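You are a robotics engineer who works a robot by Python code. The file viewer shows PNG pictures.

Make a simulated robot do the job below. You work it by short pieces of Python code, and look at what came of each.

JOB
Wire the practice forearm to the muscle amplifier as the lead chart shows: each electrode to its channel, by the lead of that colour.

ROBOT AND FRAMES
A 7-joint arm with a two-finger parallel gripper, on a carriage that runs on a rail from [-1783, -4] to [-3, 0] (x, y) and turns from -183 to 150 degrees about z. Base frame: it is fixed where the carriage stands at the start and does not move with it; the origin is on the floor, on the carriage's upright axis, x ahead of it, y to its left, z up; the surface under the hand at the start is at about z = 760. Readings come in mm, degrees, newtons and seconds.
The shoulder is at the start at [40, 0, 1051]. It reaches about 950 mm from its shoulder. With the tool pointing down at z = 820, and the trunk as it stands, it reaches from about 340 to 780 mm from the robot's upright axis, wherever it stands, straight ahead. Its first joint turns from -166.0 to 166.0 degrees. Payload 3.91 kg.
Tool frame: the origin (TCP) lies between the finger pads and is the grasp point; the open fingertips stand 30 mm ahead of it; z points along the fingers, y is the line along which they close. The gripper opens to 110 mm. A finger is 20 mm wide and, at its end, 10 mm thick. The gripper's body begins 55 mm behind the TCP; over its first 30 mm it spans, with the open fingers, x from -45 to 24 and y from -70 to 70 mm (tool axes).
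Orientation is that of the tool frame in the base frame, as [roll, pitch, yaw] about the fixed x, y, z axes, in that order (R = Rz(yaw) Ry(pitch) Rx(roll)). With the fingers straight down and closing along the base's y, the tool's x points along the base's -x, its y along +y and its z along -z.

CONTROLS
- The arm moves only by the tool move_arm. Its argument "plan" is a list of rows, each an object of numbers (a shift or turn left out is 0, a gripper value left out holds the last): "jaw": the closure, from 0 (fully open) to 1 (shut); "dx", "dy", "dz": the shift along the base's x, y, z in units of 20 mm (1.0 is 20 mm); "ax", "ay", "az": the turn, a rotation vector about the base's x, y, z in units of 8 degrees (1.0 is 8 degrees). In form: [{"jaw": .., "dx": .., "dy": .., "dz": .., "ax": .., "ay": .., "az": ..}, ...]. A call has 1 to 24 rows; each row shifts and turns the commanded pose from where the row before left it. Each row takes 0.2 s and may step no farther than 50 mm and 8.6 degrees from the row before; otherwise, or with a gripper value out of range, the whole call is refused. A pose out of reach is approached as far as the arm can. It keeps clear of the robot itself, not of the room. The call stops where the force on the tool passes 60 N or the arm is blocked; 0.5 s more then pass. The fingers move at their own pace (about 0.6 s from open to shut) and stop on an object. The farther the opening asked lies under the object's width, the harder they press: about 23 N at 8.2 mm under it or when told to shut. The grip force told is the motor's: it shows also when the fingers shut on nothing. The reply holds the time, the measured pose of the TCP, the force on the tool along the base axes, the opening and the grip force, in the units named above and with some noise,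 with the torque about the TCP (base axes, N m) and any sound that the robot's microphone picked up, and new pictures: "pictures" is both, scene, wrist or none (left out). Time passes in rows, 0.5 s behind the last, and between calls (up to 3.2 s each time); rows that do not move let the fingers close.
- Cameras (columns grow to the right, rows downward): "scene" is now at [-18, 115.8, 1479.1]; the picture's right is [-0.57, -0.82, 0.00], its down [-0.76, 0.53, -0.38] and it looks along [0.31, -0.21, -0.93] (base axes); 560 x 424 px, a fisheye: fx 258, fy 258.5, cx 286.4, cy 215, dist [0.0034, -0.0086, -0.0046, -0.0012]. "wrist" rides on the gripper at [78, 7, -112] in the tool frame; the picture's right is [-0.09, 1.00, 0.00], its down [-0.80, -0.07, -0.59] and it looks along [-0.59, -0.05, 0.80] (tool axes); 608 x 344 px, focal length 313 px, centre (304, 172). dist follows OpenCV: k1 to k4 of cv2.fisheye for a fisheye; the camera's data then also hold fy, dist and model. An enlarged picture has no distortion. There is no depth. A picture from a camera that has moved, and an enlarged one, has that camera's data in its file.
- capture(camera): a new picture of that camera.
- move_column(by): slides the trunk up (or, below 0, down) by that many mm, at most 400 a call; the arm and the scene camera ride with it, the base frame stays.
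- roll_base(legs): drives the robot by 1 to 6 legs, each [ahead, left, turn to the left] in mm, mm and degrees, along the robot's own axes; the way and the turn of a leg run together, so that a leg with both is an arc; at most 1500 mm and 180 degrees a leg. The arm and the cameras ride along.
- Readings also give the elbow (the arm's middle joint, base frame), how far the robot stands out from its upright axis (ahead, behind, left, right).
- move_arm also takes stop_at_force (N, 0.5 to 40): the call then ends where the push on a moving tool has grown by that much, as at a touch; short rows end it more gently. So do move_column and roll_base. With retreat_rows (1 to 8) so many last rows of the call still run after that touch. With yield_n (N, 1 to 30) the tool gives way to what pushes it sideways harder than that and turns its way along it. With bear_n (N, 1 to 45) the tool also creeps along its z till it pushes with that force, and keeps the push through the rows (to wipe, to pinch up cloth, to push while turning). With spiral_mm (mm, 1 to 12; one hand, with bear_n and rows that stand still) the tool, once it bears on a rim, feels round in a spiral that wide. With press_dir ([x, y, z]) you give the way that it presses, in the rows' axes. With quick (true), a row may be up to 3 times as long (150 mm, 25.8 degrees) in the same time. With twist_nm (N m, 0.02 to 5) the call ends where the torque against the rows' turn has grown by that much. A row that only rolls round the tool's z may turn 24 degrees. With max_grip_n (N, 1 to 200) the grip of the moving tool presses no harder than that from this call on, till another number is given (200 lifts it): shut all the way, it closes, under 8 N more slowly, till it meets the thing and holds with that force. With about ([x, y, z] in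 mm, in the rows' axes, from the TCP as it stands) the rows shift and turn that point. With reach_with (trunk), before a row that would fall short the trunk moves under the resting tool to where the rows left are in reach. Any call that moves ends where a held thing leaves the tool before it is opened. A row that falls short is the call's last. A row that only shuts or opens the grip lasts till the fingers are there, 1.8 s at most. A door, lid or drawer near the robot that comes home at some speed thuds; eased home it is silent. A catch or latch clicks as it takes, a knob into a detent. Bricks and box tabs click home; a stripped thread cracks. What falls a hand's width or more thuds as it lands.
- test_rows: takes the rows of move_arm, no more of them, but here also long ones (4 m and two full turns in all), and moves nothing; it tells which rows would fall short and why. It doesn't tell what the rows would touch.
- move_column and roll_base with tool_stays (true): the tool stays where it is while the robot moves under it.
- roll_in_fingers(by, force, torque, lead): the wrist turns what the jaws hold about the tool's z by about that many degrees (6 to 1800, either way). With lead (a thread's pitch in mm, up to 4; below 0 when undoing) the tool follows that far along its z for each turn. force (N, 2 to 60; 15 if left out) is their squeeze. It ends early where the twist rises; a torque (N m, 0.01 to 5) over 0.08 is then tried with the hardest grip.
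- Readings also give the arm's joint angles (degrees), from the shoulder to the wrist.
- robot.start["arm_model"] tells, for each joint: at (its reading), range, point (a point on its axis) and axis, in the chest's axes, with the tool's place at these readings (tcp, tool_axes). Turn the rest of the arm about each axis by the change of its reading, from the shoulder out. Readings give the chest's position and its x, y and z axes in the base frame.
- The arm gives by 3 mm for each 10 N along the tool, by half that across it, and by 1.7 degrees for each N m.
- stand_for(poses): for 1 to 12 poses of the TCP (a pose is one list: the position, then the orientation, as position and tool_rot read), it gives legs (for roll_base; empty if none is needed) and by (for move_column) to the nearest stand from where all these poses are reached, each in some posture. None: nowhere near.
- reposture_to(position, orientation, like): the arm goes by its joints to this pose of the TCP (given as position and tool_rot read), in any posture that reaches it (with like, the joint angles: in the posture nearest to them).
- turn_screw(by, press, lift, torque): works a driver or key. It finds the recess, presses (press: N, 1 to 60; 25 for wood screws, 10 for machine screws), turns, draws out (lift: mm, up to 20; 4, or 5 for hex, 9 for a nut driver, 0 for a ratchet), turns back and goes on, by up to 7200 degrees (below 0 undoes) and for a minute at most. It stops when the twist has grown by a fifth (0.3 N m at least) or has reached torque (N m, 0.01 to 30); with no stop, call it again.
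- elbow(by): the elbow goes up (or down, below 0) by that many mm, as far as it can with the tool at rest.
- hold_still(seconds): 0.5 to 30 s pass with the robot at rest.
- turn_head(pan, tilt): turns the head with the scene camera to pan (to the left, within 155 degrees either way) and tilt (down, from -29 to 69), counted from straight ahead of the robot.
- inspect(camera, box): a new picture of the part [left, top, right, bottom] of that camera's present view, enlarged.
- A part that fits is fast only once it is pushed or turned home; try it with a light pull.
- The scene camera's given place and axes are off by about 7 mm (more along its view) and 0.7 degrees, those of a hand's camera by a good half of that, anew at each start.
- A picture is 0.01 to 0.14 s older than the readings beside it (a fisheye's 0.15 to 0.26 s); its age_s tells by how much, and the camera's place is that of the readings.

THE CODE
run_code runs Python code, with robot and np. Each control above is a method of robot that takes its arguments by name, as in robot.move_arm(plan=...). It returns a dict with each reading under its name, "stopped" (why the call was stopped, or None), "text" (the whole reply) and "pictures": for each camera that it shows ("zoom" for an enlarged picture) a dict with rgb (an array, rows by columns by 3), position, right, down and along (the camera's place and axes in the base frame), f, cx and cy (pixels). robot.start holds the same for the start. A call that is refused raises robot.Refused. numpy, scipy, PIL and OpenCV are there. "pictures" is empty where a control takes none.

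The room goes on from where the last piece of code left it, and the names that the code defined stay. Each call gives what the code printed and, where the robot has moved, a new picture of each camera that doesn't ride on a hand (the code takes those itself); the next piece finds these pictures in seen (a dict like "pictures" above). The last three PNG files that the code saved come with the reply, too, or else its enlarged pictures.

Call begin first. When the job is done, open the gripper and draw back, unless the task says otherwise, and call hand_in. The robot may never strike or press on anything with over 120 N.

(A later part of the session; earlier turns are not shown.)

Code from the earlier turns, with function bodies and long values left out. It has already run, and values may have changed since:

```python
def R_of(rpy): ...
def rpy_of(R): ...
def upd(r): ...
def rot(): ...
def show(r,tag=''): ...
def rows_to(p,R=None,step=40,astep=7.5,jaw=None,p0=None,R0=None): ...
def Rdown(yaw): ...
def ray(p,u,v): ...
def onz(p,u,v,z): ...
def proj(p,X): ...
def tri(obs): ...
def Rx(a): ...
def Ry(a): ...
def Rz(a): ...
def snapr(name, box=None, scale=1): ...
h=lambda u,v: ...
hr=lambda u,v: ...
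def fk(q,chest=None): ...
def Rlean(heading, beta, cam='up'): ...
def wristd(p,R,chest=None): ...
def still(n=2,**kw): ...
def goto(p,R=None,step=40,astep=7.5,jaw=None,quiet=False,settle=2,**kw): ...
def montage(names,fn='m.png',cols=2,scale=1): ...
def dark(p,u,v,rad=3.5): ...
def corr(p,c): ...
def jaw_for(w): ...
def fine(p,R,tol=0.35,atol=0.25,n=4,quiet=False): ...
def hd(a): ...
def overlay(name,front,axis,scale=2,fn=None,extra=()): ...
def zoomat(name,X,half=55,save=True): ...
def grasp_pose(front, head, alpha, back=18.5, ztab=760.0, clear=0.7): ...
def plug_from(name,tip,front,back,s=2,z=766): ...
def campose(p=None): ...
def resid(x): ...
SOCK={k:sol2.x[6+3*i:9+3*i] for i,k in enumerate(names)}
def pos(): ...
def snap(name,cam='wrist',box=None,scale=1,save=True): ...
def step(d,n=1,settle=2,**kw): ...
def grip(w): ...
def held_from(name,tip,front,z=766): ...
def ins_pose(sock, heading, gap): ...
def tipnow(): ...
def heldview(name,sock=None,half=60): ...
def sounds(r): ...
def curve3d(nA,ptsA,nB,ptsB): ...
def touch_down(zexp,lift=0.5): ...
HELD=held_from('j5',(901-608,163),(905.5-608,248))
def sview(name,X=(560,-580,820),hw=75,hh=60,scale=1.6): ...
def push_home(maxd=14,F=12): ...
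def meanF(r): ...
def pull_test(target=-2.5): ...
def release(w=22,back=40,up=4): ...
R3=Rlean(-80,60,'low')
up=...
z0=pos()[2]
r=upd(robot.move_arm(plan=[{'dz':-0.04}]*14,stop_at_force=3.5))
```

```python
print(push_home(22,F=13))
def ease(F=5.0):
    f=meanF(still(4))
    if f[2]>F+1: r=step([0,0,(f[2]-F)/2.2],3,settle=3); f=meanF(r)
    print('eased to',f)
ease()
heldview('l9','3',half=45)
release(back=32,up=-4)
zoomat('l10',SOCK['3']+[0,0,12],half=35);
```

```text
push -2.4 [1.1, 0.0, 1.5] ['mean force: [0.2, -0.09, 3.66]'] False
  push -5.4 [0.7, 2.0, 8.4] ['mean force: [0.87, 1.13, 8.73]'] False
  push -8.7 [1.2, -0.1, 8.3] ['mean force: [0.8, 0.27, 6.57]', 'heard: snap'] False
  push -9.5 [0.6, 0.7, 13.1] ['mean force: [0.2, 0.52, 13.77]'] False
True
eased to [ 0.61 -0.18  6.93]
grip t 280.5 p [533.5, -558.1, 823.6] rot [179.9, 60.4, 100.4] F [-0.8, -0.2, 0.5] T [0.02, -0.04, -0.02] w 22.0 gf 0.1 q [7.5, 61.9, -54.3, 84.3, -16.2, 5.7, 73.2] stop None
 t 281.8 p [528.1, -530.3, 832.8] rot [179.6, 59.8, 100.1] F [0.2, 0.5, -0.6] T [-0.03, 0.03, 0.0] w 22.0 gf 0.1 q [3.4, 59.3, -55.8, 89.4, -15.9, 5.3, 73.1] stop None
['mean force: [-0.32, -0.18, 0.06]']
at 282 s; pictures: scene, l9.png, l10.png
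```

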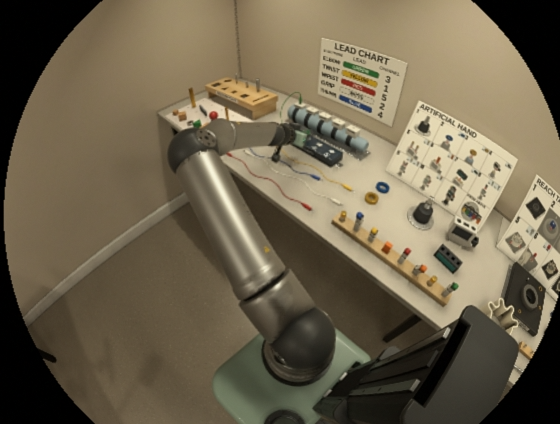

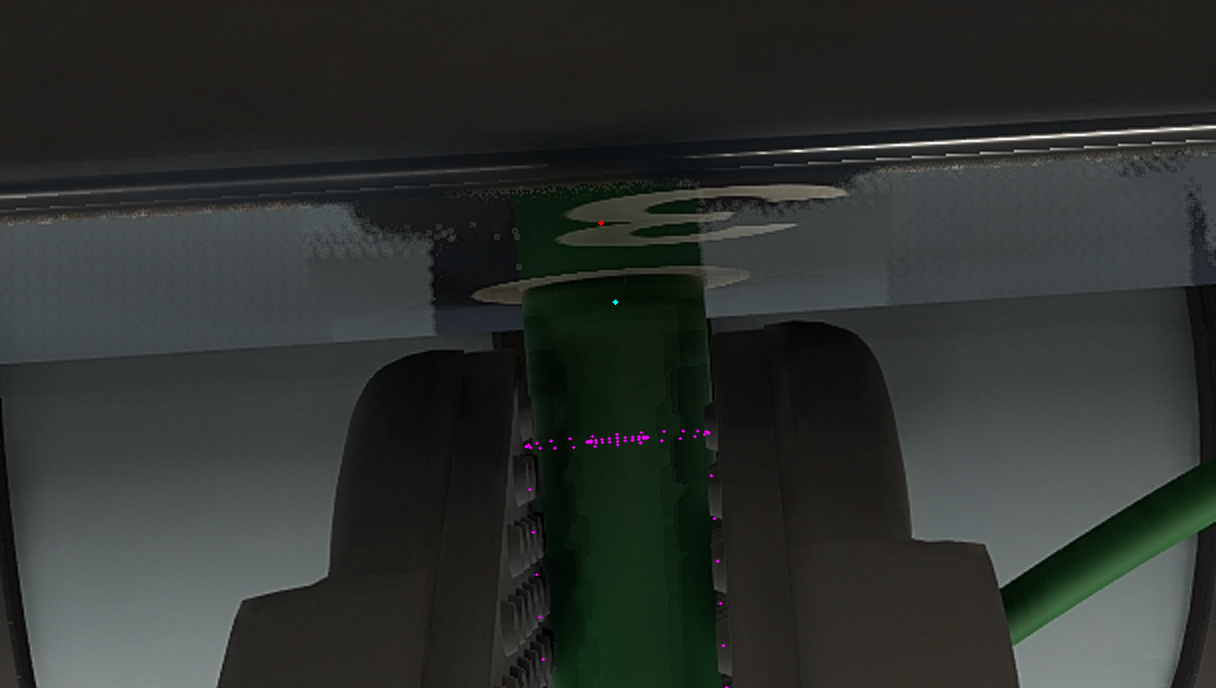

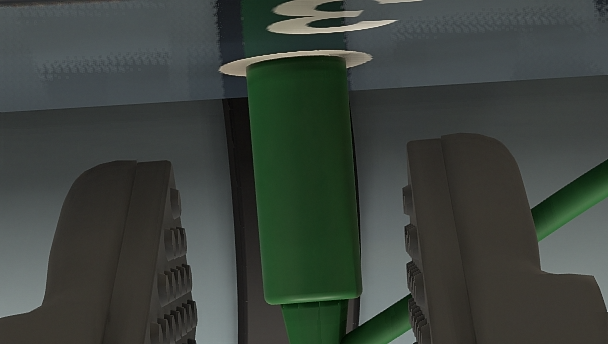

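```python
r=goto([520,-505,900],R3,step=15)
r=goto([600,-600,930],Rlean(-48,58,'low'),step=15,astep=5)
r=goto([632,-634,893],Rlean(-48,60,'low'),step=10,astep=5)
zoomat('m1',SOCK['ELBOW']+[0,0,12],half=28)
r=goto([590,-580,950],Rlean(-48,45,'low'),step=15,astep=5)
r=goto([600,-520,930],Rlean(-55,25,'low'),step=15,astep=5,jaw=0)
snap('m2',scale=2)
r=goto([520,-560,930],Rlean(-15,15,'low'),step=15,astep=5)
snap('m3',scale=2);
```

```text
t 283.3 p [520.0, -505.2, 899.6] rot [-179.4, 59.9, 100.3] F [-0.4, -0.3, 0.1] T [-0.04, 0.02, 0.0] w 22.0 gf 0.1 q [-1.2, 50.8, -58.2, 92.9, -17.6, 10.1, 69.4] stop None
 t 285.9 p [598.7, -601.7, 930.5] rot [179.6, 58.1, 131.7] F [-0.5, -0.4, -0.2] T [0.04, 0.0, 0.01] w 22.0 gf 0.1 q [51.7, 46.8, 8.9, 66.7, -32.8, 9.9, 28.4] stop None
 t 287.7 p [632.3, -633.2, 892.2] rot [179.4, 60.0, 131.5] F [0.2, 0.0, 0.7] T [0.0, 0.01, 0.03] w 22.0 gf 0.1 q [50.6, 57.3, 9.0, 53.8, -32.9, 10.5, 27.2] stop None
 t 289.7 p [588.9, -581.2, 949.4] rot [-179.5, 45.4, 132.3] F [-0.8, -0.8, -0.4] T [-0.03, 0.01, 0.02] w 22.0 gf 0.1 q [56.0, 46.5, 19.5, 60.2, -28.0, 31.3, 18.0] stop None
 t 291.2 p [600.5, -520.5, 928.2] rot [179.8, 24.5, 125.0] F [-0.1, 0.7, 0.2] T [0.0, 0.02, 0.03] w 110.0 gf 0.1 q [49.3, 52.3, 20.5, 45.6, -25.6, 61.1, 23.2] stop None
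 t 293.6 p [518.8, -560.3, 930.1] rot [-179.8, 15.4, 165.1] F [0.3, -0.5, 0.4] T [-0.04, 0.02, -0.01] w 110.0 gf 0.0 q [62.3, 57.0, 33.3, 37.5, -20.2, 76.6, -28.7] stop None
at 294 s; pictures: scene, m1.png, m2.png, m3.png
```

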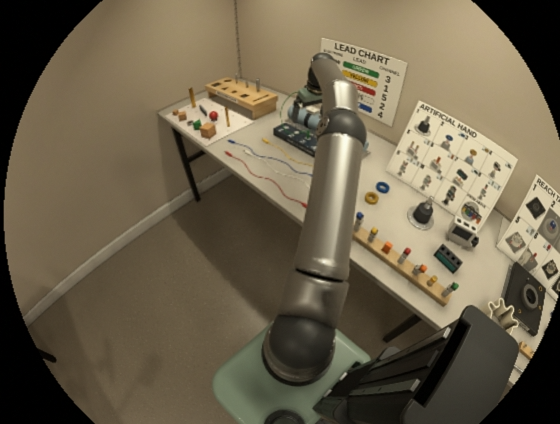

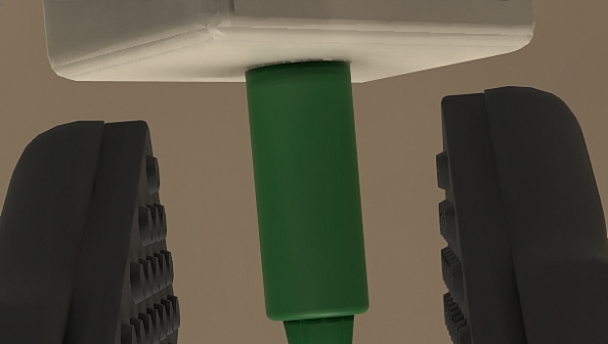

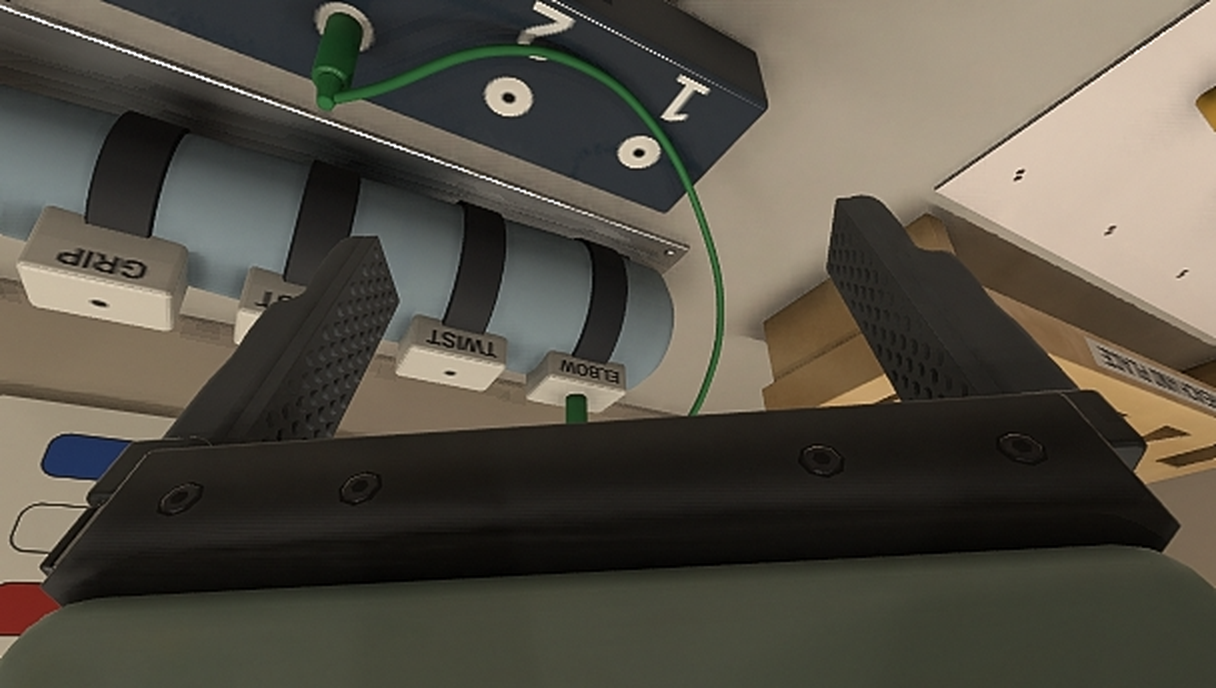

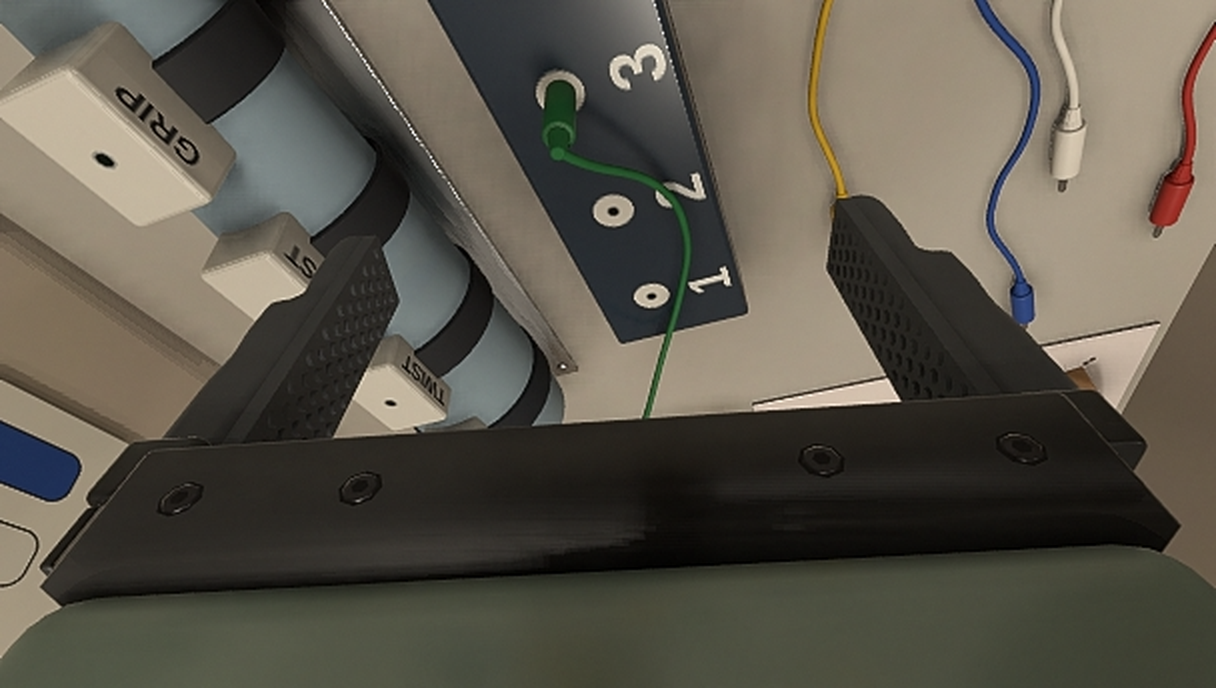

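```python
curve3d('m2',[h(380,85),h(440,61),h(520,50),h(580,67),h(630,100),h(670,150),h(700,215),h(718,280)],'m3',[h(558,153),h(590,165),h(630,175),h(665,192),h(683,220),h(688,255),h(680,305),h(665,360),h(648,415)])
curve3d('m2',[h(380,85),h(440,61),h(520,50),h(580,67),h(630,100),h(670,150),h(700,215),h(718,280),h(715,360)],'l1',[h(605,172),h(650,145),h(700,113),h(750,98),h(800,105),h(850,138),h(890,185),h(920,240),h(935,300),h(932,350),h(917,398)])
```

```text
(array([ 552.25, -565.9 ,  833.55]), [0.0, 0.0])
(array([ 568.9 , -564.08,  814.71]), [0.69, 0.69])
(array([ 593.22, -555.64,  801.7 ]), [0.06, 0.06])
(array([ 615.72, -553.03,  799.58]), [0.08, 0.08])
(array([ 640.32, -557.6 ,  797.78]), [0.08, 0.08])
(array([ 666.92, -568.55,  801.49]), [0.01, 0.01])
(array([ 693.85, -584.86,  813.14]), [0.24, 0.24])
(array([ 715.75, -602.27,  831.29]), [0.19, 0.19])
(array([ 544.27, -463.56,  951.51]), [0.03, 0.03])
(array([ 564.92, -545.24,  838.4 ]), [0.01, 0.01])
(array([ 587.51, -541.38,  824.23]), [0.76, 0.76])
(array([ 631.4 , -581.53,  758.67]), [1.49, 1.49])
(array([ 222.29,   12.19, 1644.5 ]), [0.12, 0.12])
(array([ 688.23, -593.32,  768.1 ]), [0.03, 0.03])
(array([ 704.28, -595.89,  800.64]), [0.16, 0.16])
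(array([ 724.14, -610.95,  823.17]), [0.16, 0.16])
(array([ 733.9 , -631.57,  855.74]), [0.0, 0.0])
at 294 s; pictures: none, as the robot has not moved
```

```python
r=goto([480,-420,990],Rlean(-100,0,'low'),step=30,astep=8,jaw=jaw_for(24))
r=goto([540,-420,970],Rlean(0,5,'up'),step=30,astep=8)
front=np.array([691,-472.8,766]); head=2.1
pg,Rg=grasp_pose(front,head,30,back=20.5); print(pg,wristd(pg,Rg))
r=goto(pg+[-10,5,80],Rg,step=25,astep=6)
r=goto(pg+[0,0,25],Rg,step=15,astep=6)
zoomat('n1',front-8*hd(head),save=False,half=55); overlay('n1',front,hd(head));
```

```text
t 296.3 p [480.7, -420.6, 988.4] rot [-180.0, 0.0, 79.8] F [0.4, 0.5, -0.8] T [0.04, 0.02, 0.01] w 23.8 gf 0.0 q [54.1, 35.5, 18.8, 62.9, -10.9, 83.2, 62.9] stop None
 t 298.9 p [539.0, -419.9, 971.0] rot [-179.9, -5.1, 0.3] F [0.5, 0.3, -0.7] T [-0.01, 0.03, -0.03] w 23.8 gf 0.1 q [43.5, 41.0, 4.9, 55.2, 0.1, 80.1, 139.8] stop None
[ 661.12 -473.9   791.68] 706.9940790654729
 t 300.7 p [648.8, -469.5, 869.8] rot [-179.9, -29.9, 1.9] F [0.3, 0.4, 0.5] T [-0.01, 0.01, -0.01] w 23.8 gf 0.0 q [47.9, 56.0, 12.4, 48.0, 12.5, 55.4, 130.1] stop None
 t 302.0 p [662.6, -473.4, 816.5] rot [179.7, -30.2, 2.0] F [0.0, 0.3, -0.6] T [0.01, 0.02, 0.01] w 23.8 gf 0.1 q [47.2, 61.0, 12.1, 47.0, 13.1, 51.2, 128.5] stop None
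at 302 s; pictures: scene, n1.png
```

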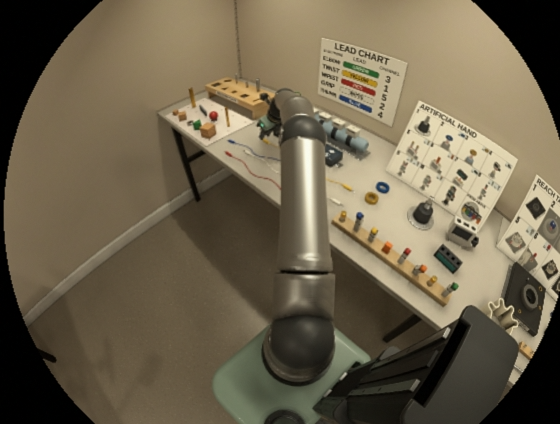

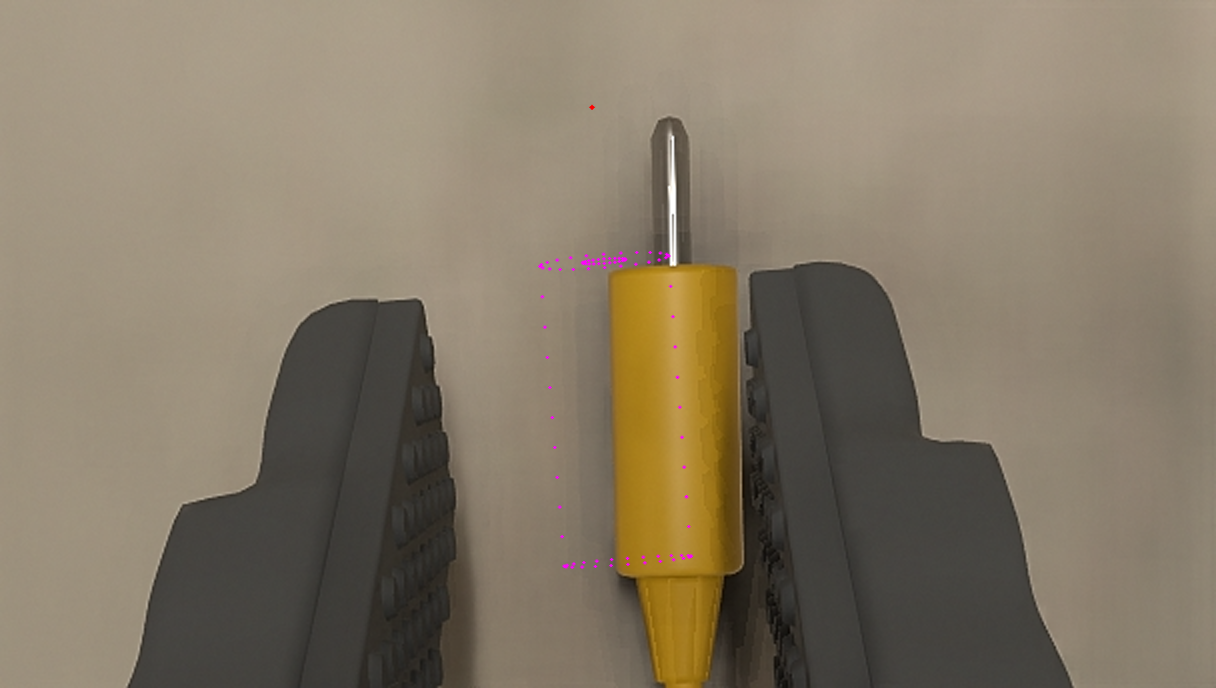

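```python
def pick(front,head,alpha,back,tag,w=None):
    pg,Rg=grasp_pose(front,head,alpha,back=back)
    r=goto(pg+[0,0,13],Rg,step=8,quiet=True,jaw=None if w is None else jaw_for(w))
    touch_down(pg[2]-0.5,lift=0.6)
    GB=[204,25,404,138]
    snap(tag+'a',box=GB,save=False)
    r=grip(0)
    snap(tag+'b',box=GB,save=False)
    r=step([0,0,20],4); show(r)
    snap(tag+'c',box=GB,save=False); snap(tag+'d',save=False)
    montage([tag+'b',tag+'a',tag+'c',tag+'d'])
front,head=plug_from('n1',(669,117),(673,267),(680,570))
pick(front,head,30,20.5,'n2')
```

```text
front [ 690.16 -479.17  766.  ] head -0.8 pin 13.6 body 28.2
touch at 0.1 from expected; F [0.7, -0.6, 0.2] True
grip t 307.5 p [659.9, -478.0, 792.0] rot [-179.8, -29.8, -0.6] F [-0.2, -0.3, 0.3] T [-0.02, 0.03, 0.01] w 10.6 gf 23.0 q [47.0, 62.6, 11.1, 47.6, 13.6, 48.9, 129.7] stop None
 t 308.8 p [660.4, -478.1, 811.6] rot [-179.8, -29.8, -0.5] F [0.5, -0.3, 0.0] T [0.01, 0.0, 0.02] w 10.7 gf 23.0 q [46.8, 61.4, 10.7, 46.6, 13.6, 50.9, 130.4] stop None
at 309 s; pictures: scene, m.png
```

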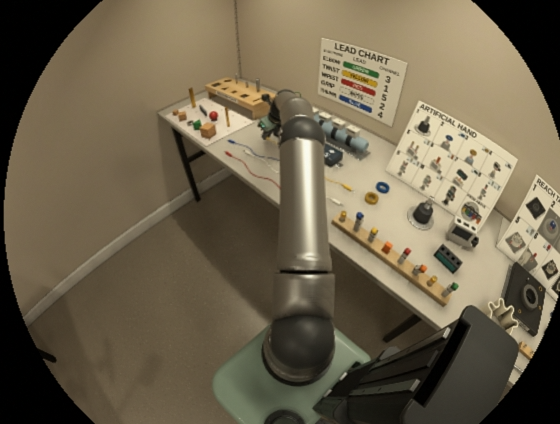

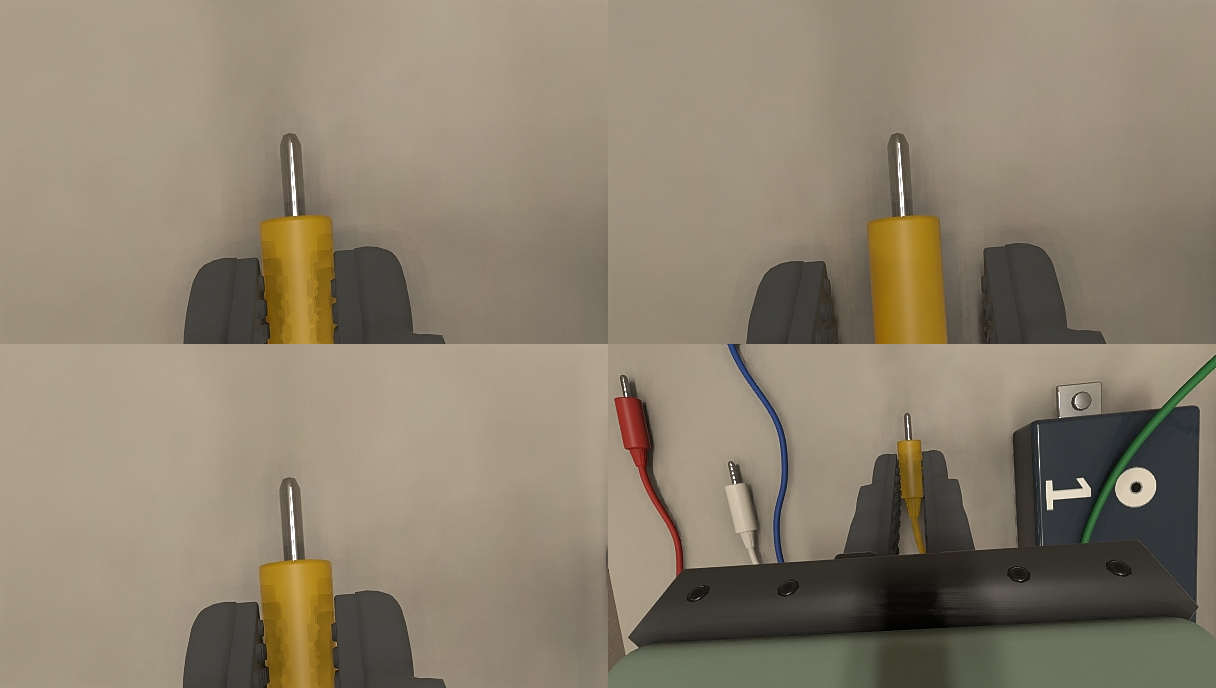

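```python
def set_held(name,tip,front):
    global HELD
    HELD=held_from(name,tip,front); HELD['tip'][1]=0; HELD['front'][1]=0
set_held('n2b',(290,133),(296,219))
pi_,Ri=ins_pose('1',-75,4); print(pi_,wristd(pi_,Ri))
r=goto([625,-465,870],Rlean(10,22,'up'),step=15,astep=5)
r=goto([590,-455,890],Rlean(70,0,'up'),step=15,astep=5)
r=goto([610,-500,890],Rlean(-75,35,'low'),step=15,astep=5)
r=goto(pi_+[-5,15,40],Ri,step=15,astep=5)
snap('n3',save=False)
r=goto(pi_+[0,0,10]-0.6*Ri[:,1],Ri,step=8)
snap('n4',save=False)
montage(['n3','n4'],cols=1,scale=1.7)
r=goto(pi_-0.6*Ri[:,1],Ri,step=3); print(tipnow()-SOCK['1'])
heldview('n5','1',half=45);
```

```text
tip in tool [24.54  0.74 44.5 ] front [12.53  0.67 37.62] axis [0.87 0.   0.5 ] seen axis [0.87 0.01 0.5 ]
[ 651.83 -553.84  844.86] 683.1023940160936
 t 310.3 p [625.5, -465.4, 871.1] rot [179.9, -22.4, 9.8] F [-0.2, 0.4, -1.0] T [0.03, 0.0, 0.0] w 10.7 gf 22.9 q [47.0, 56.5, 9.8, 44.8, 10.2, 65.4, 124.5] stop None
 t 313.4 p [591.0, -455.1, 888.1] rot [-179.8, 0.3, 70.2] F [-0.3, 0.6, 0.5] T [-0.03, 0.0, 0.02] w 10.6 gf 22.3 q [41.3, 62.7, 7.6, 27.2, -7.0, 90.3, 71.9] stop None
 t 316.0 p [609.3, -500.4, 887.9] rot [179.8, 35.0, 105.0] F [-0.9, 0.3, 0.3] T [0.03, 0.01, 0.01] w 10.6 gf 22.9 q [36.4, 48.7, 1.3, 59.9, -30.8, 47.0, 55.6] stop None
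 t 317.7 p [646.1, -540.2, 885.6] rot [-179.9, 59.8, 105.2] F [-0.1, 0.1, -0.8] T [0.01, -0.01, 0.02] w 10.6 gf 23.1 q [22.2, 55.6, -22.8, 61.5, -49.0, 28.3, 83.7] stop None
 t 319.2 p [651.8, -554.4, 854.2] rot [179.5, 60.2, 104.7] F [0.1, -0.3, -0.9] T [0.01, -0.02, 0.01] w 10.6 gf 22.8 q [23.0, 60.0, -23.7, 58.1, -48.9, 27.0, 85.3] stop None
 t 320.5 p [649.6, -555.2, 844.9] rot [-179.9, 60.3, 104.9] F [0.6, -0.5, -0.4] T [0.01, 0.0, 0.0] w 10.6 gf 23.1 q [22.6, 61.2, -24.8, 58.2, -49.1, 26.6, 86.7] stop None
[-1.65 -0.92  3.6 ]
at 321 s; pictures: scene, m.png, n5.png
```

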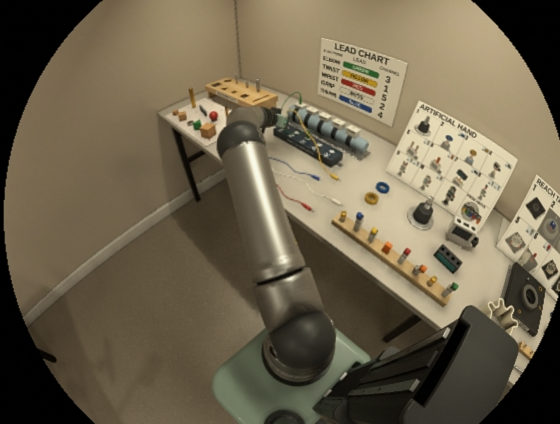

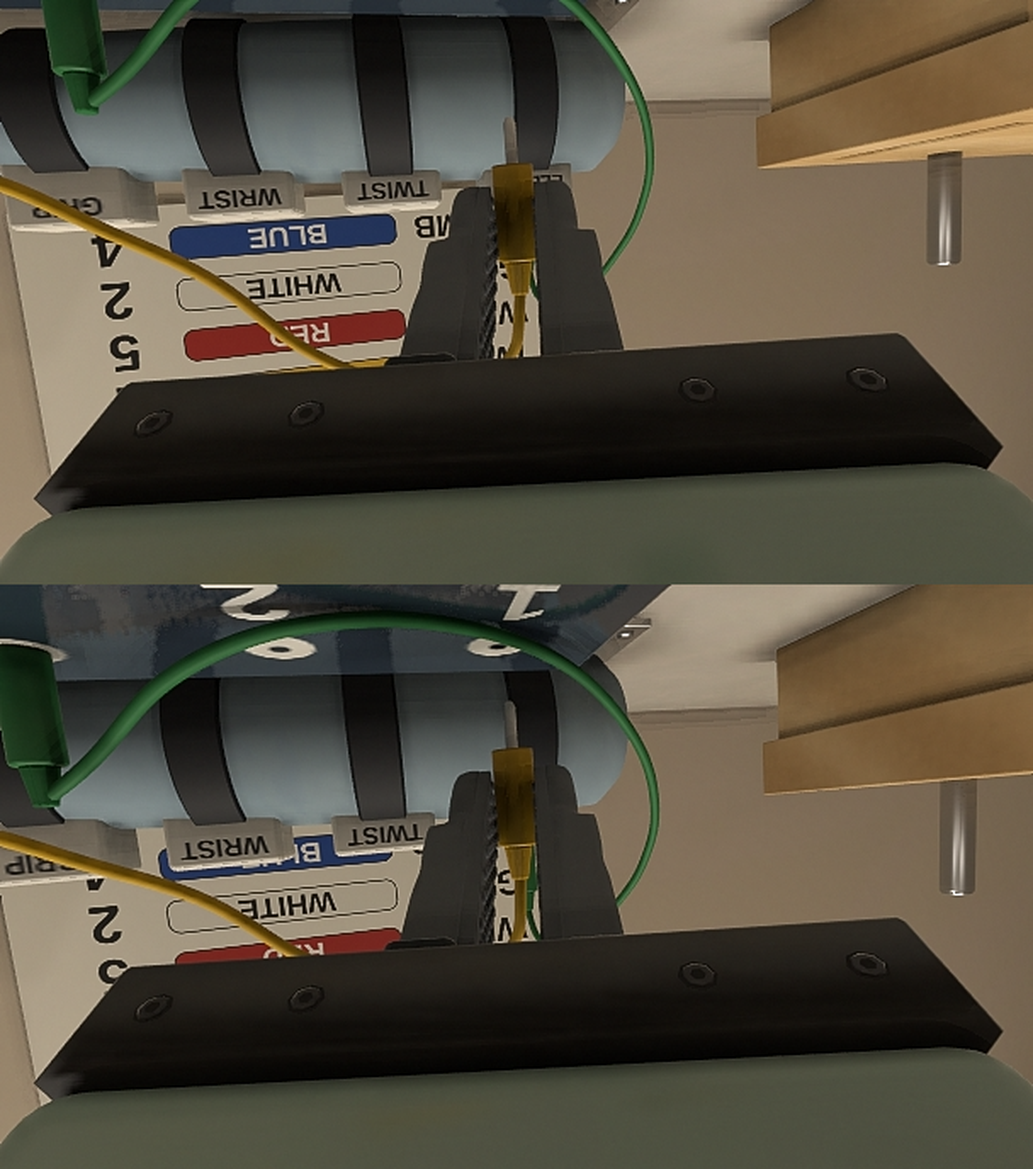

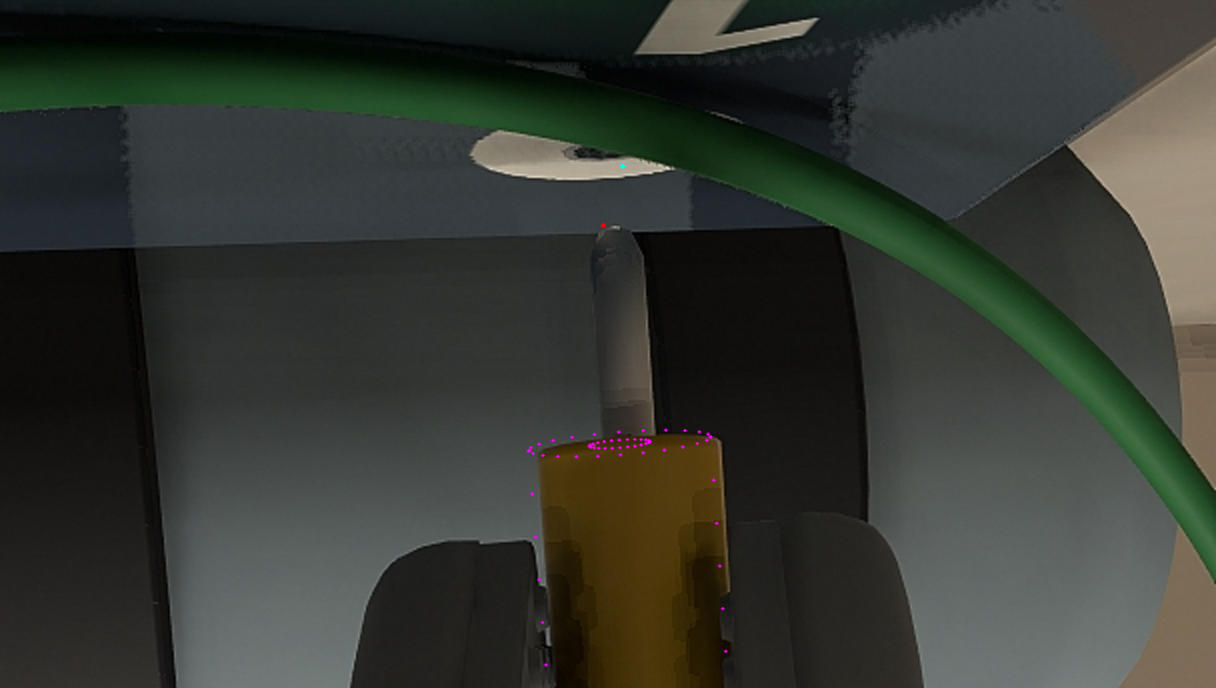

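```python
def probe(sock,tag,n=14,half=45):
    r=upd(robot.move_arm(plan=[{'dz':-0.04}]*n,stop_at_force=3.5)); show(r); print(tipnow()-SOCK[sock])
    heldview(tag,sock,half=half)
probe('1','n6')
```

```text
t 323.1 p [649.6, -553.4, 837.0] rot [-179.9, 60.3, 105.0] F [0.1, 0.2, 0.9] T [-0.02, -0.01, 0.01] w 10.6 gf 22.9 q [22.1, 61.6, -25.5, 58.6, -49.3, 26.0, 87.7] stop stopped in row 10: the force on the tool changed by as much as was asked; the commanded pose now lies on the row's line, as far along as the tool got
[-1.14  0.79 -3.09]
at 323 s; pictures: scene, n6.png
```

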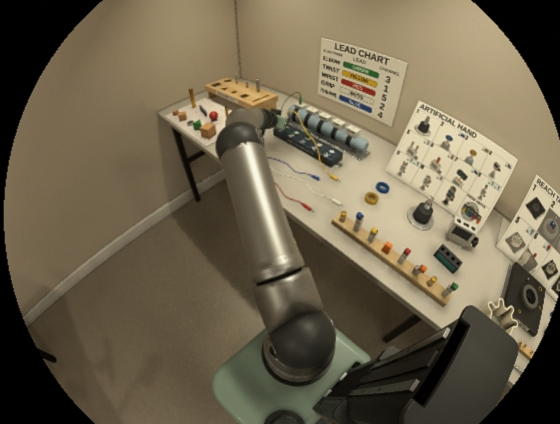

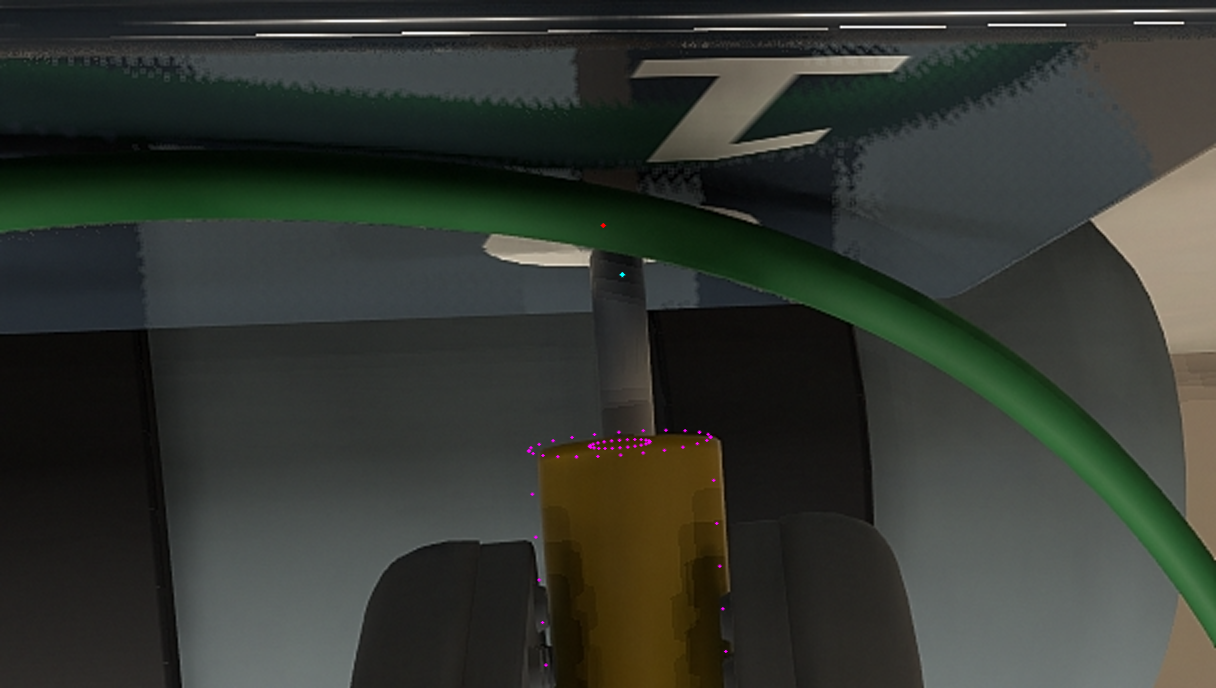

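```python
def spiral(sock,tag,w=2,F=12,half=45):
    r=upd(robot.move_arm(plan=[{'dx':0.0}]*4,bear_n=F,spiral_mm=w,press_dir=[0,0,-1])); show(r); print(sounds(r),tipnow()-SOCK[sock])
    heldview(tag,sock,half=half); return r
r=spiral('1','n7')
```

```text
t 329.4 p [653.4, -553.4, 823.3] rot [-177.4, 63.8, 105.8] F [-2.3, 0.9, 2.0] T [0.03, 0.06, -0.03] w 10.6 gf 23.1 q [18.9, 65.5, -31.7, 57.9, -50.9, 25.6, 94.4] stop stopped in row 4: it sank and bears again, or is held from two sides; the commanded pose is now the measured one
    heard snap
['mean force: [-0.67, 0.24, 7.0]', 'the tool went since the first touch: [2.3, -1.0, -15.3]', 'heard: snap'] [  0.73  -3.07 -15.88]
at 329 s; pictures: scene, n7.png
```

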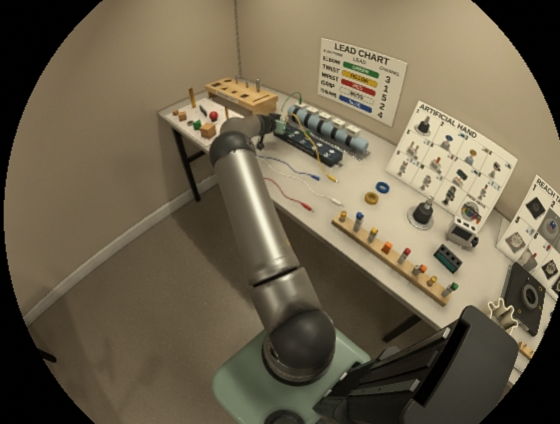

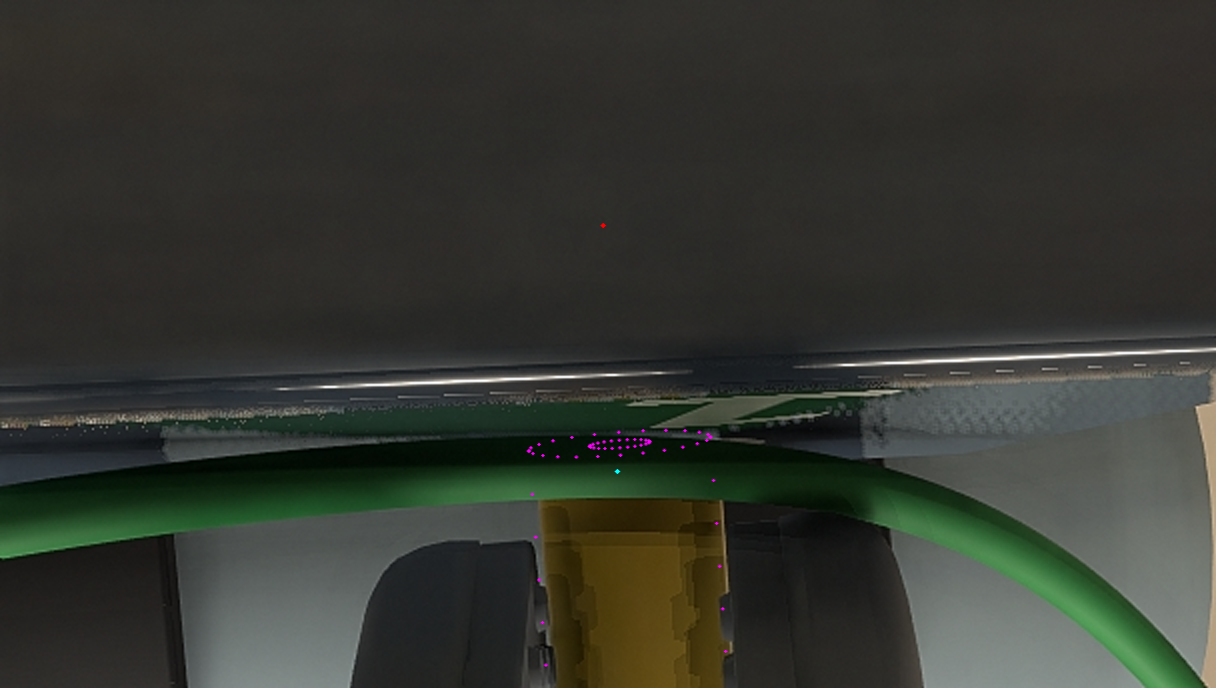

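```python
print(push_home(8,F=12)); ease()
release(back=35,up=2)
r=goto(pos()+[0,5,25],Rlean(-75,50,'low'),step=10,astep=5)
zoomat('n8',SOCK['1']+[0,0,12],half=35)
r=goto([560,-440,940],Rlean(-70,25,'low'),step=20,astep=6)
r=goto([400,-470,960],Rlean(-20,0,'low'),step=20,astep=6,jaw=0)
snap('n9',scale=2); sview('s1',X=(500,-560,800));
```

```text
push -0.4 [-1.0, 3.0, 8.5] ['mean force: [-2.98, 1.74, 8.07]'] False
  push -1.1 [-1.3, 1.0, 15.2] ['mean force: [-1.26, 1.03, 14.36]'] False
False
eased to [-0.65  0.18  8.48]
grip t 337.9 p [651.6, -556.4, 822.6] rot [-177.9, 64.5, 105.3] F [0.4, -0.3, -0.2] T [-0.01, -0.04, 0.0] w 21.8 gf 0.0 q [18.3, 65.7, -32.9, 58.4, -51.1, 24.8, 95.7] stop None
 t 339.3 p [646.1, -522.7, 836.5] rot [-177.3, 63.9, 105.9] F [-0.4, 0.2, -0.3] T [-0.01, -0.02, 0.0] w 21.8 gf 0.1 q [13.2, 61.7, -35.9, 66.4, -52.1, 23.7, 98.6] stop None
['mean force: [-0.26, 0.3, -0.12]']
 t 340.4 p [645.4, -518.5, 860.8] rot [180.0, 49.9, 104.8] F [0.5, -0.2, -0.6] T [0.02, 0.0, 0.02] w 21.8 gf 0.1 q [26.2, 54.6, -13.9, 60.2, -40.2, 34.2, 72.1] stop None
 t 342.5 p [560.3, -439.0, 940.2] rot [180.0, 25.0, 110.1] F [-0.2, -0.8, -0.1] T [0.0, 0.0, -0.01] w 21.8 gf 0.0 q [39.4, 35.8, 5.4, 72.1, -21.3, 52.9, 44.2] stop None
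 t 345.1 p [400.5, -472.6, 959.2] rot [179.6, 0.2, 160.0] F [0.2, -0.2, 0.8] T [0.01, 0.0, -0.01] w 109.8 gf 0.0 q [66.3, 33.9, 22.4, 71.3, -12.3, 77.2, -24.7] stop None
at 345 s; pictures: scene, n8.png, n9.png, s1.png
```

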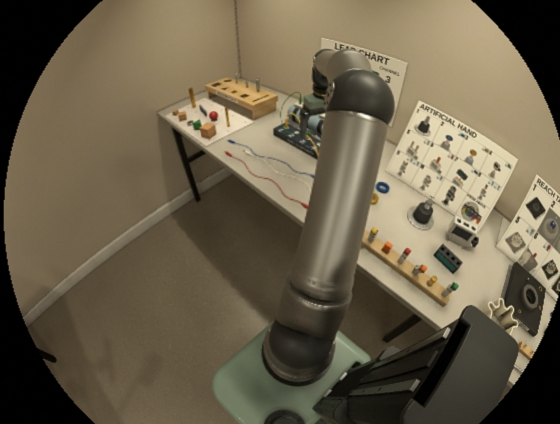

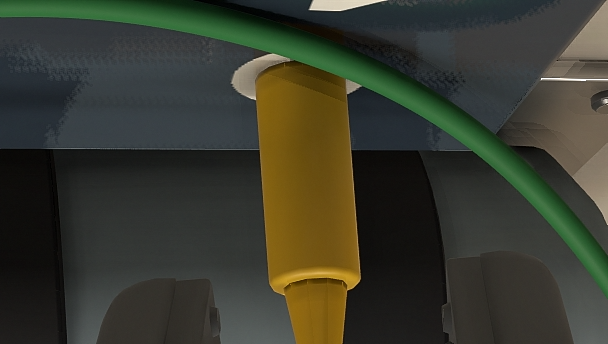

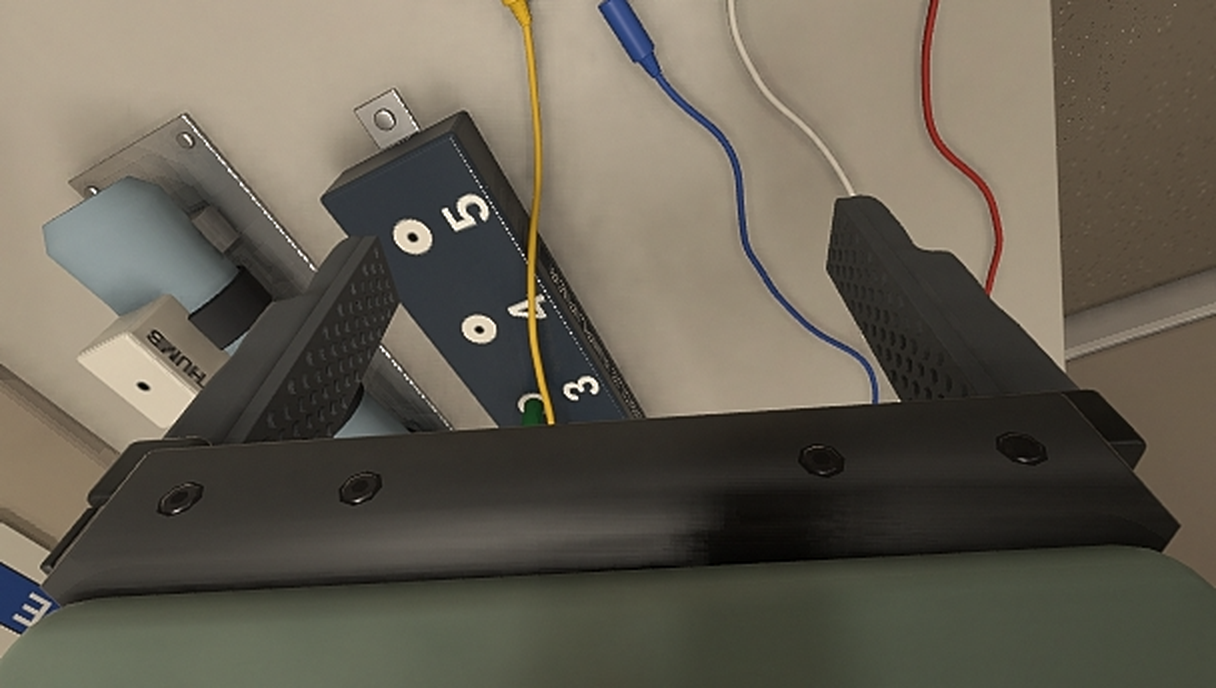

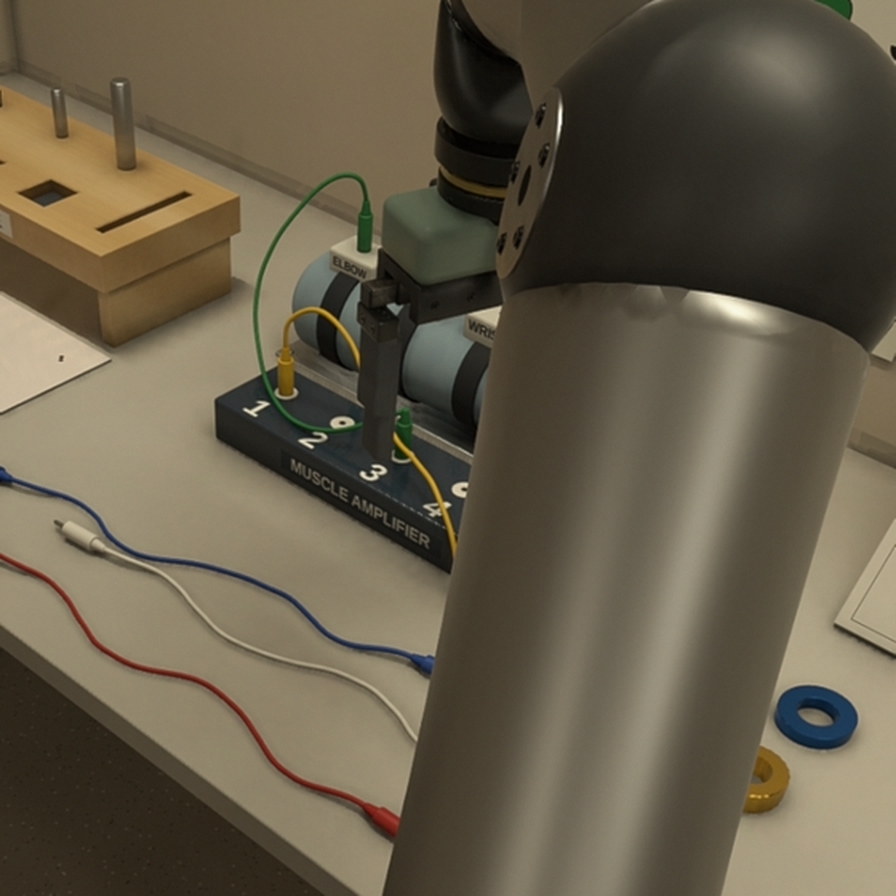

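```python
print(onz('n9',*h(515,5),766),onz('n9',*h(527,30),766))
r=goto([350,-480,900],Rlean(180,22,'up'),step=20,astep=6,jaw=jaw_for(40))
snap('o1',scale=2);
```

```text
[ 355.25 -491.84  766.  ] [ 365.99 -491.94  766.  ]
 t 346.6 p [348.5, -478.2, 898.9] rot [-179.7, -22.1, -179.8] F [-0.1, 0.6, 0.4] T [-0.02, 0.01, -0.02] w 39.4 gf 0.1 q [62.2, 39.4, 18.6, 73.6, -27.8, 85.4, -39.9] stop None
at 347 s; pictures: scene, o1.png
```

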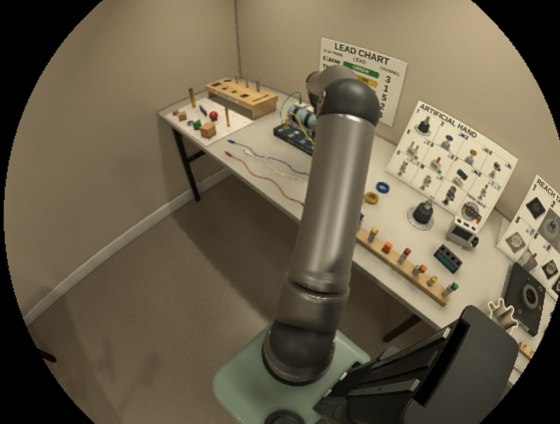

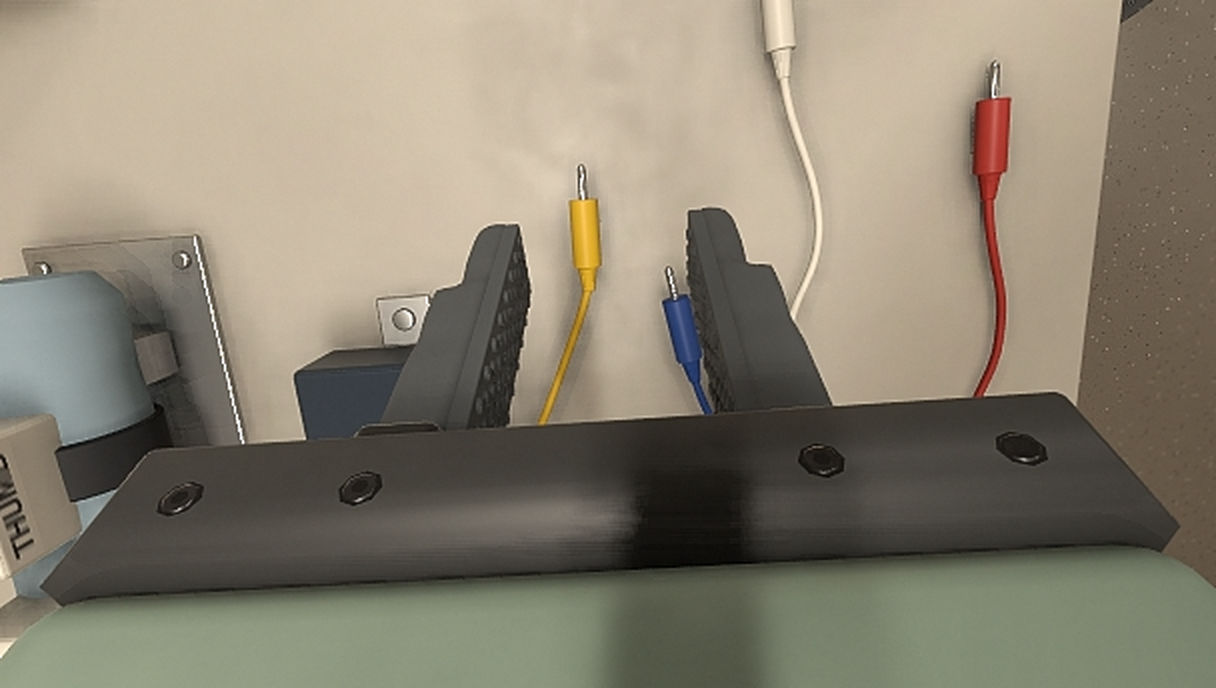

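```python
def hover(front,head,alpha,back,tag,w=24,hgt=25):
    pg,Rg=grasp_pose(front,head,alpha,back=back); print('grasp',pg,'wrist',wristd(pg,Rg))
    r=goto(pg+[0,0,hgt],Rg,step=12,astep=5,jaw=jaw_for(w))
    zoomat(tag,front-8*hd(head),save=False,half=55); overlay(tag,front,hd(head))
front,head=plug_from('o1',(581,164),(583,200),(587,266))
hover(front,head,30,20,'o2')
```

```text
front [ 325.96 -490.35  766.  ] head 178.7 pin 14.3 body 27.3
grasp [ 355.36 -491.01  791.68] wrist 649.7998641666761
 t 348.4 p [357.5, -492.2, 815.9] rot [179.9, -30.4, 178.6] F [-1.2, 0.0, -0.2] T [0.01, 0.04, -0.01] w 23.3 gf 0.1 q [58.2, 50.7, 15.7, 68.3, -32.7, 87.0, -35.2] stop None
at 348 s; pictures: scene, o2.png
```

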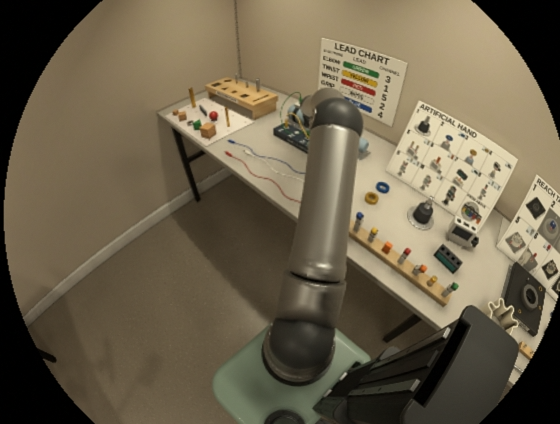

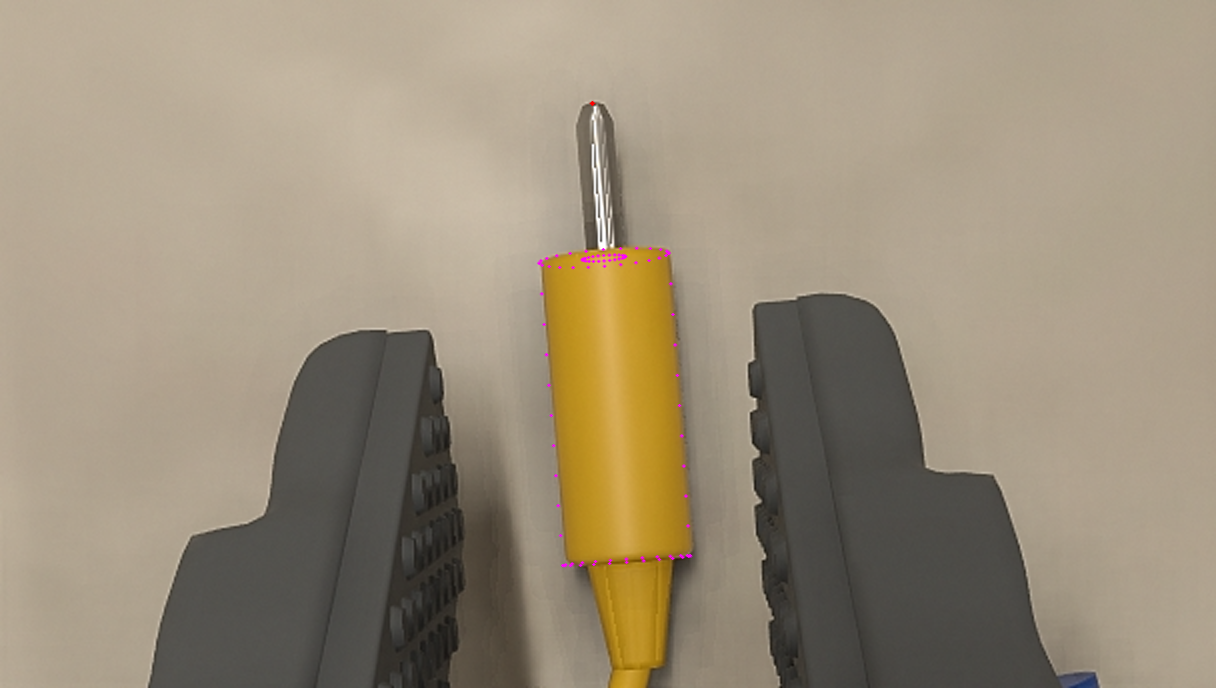

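```python
front,head=plug_from('o2',(594,103),(605,256),(629,559))
pick(front,head,30,20,'o3')
```

```text
front [ 325.78 -490.23  766.  ] head 178.8 pin 13.8 body 28.1
touch at 0.0 from expected; F [0.2, 0.5, -0.5] True
grip t 353.9 p [355.1, -490.9, 791.5] rot [179.9, -29.6, 179.1] F [0.0, -0.5, 0.8] T [-0.01, -0.02, 0.02] w 10.3 gf 23.6 q [58.5, 51.4, 15.4, 70.8, -32.7, 83.3, -34.5] stop None
 t 355.2 p [354.6, -489.9, 811.8] rot [179.9, -29.6, 179.1] F [-0.3, 0.0, -0.3] T [-0.01, 0.0, 0.02] w 10.3 gf 22.6 q [58.5, 50.0, 15.4, 70.1, -32.3, 85.1, -35.5] stop None
at 355 s; pictures: scene, m.png
```

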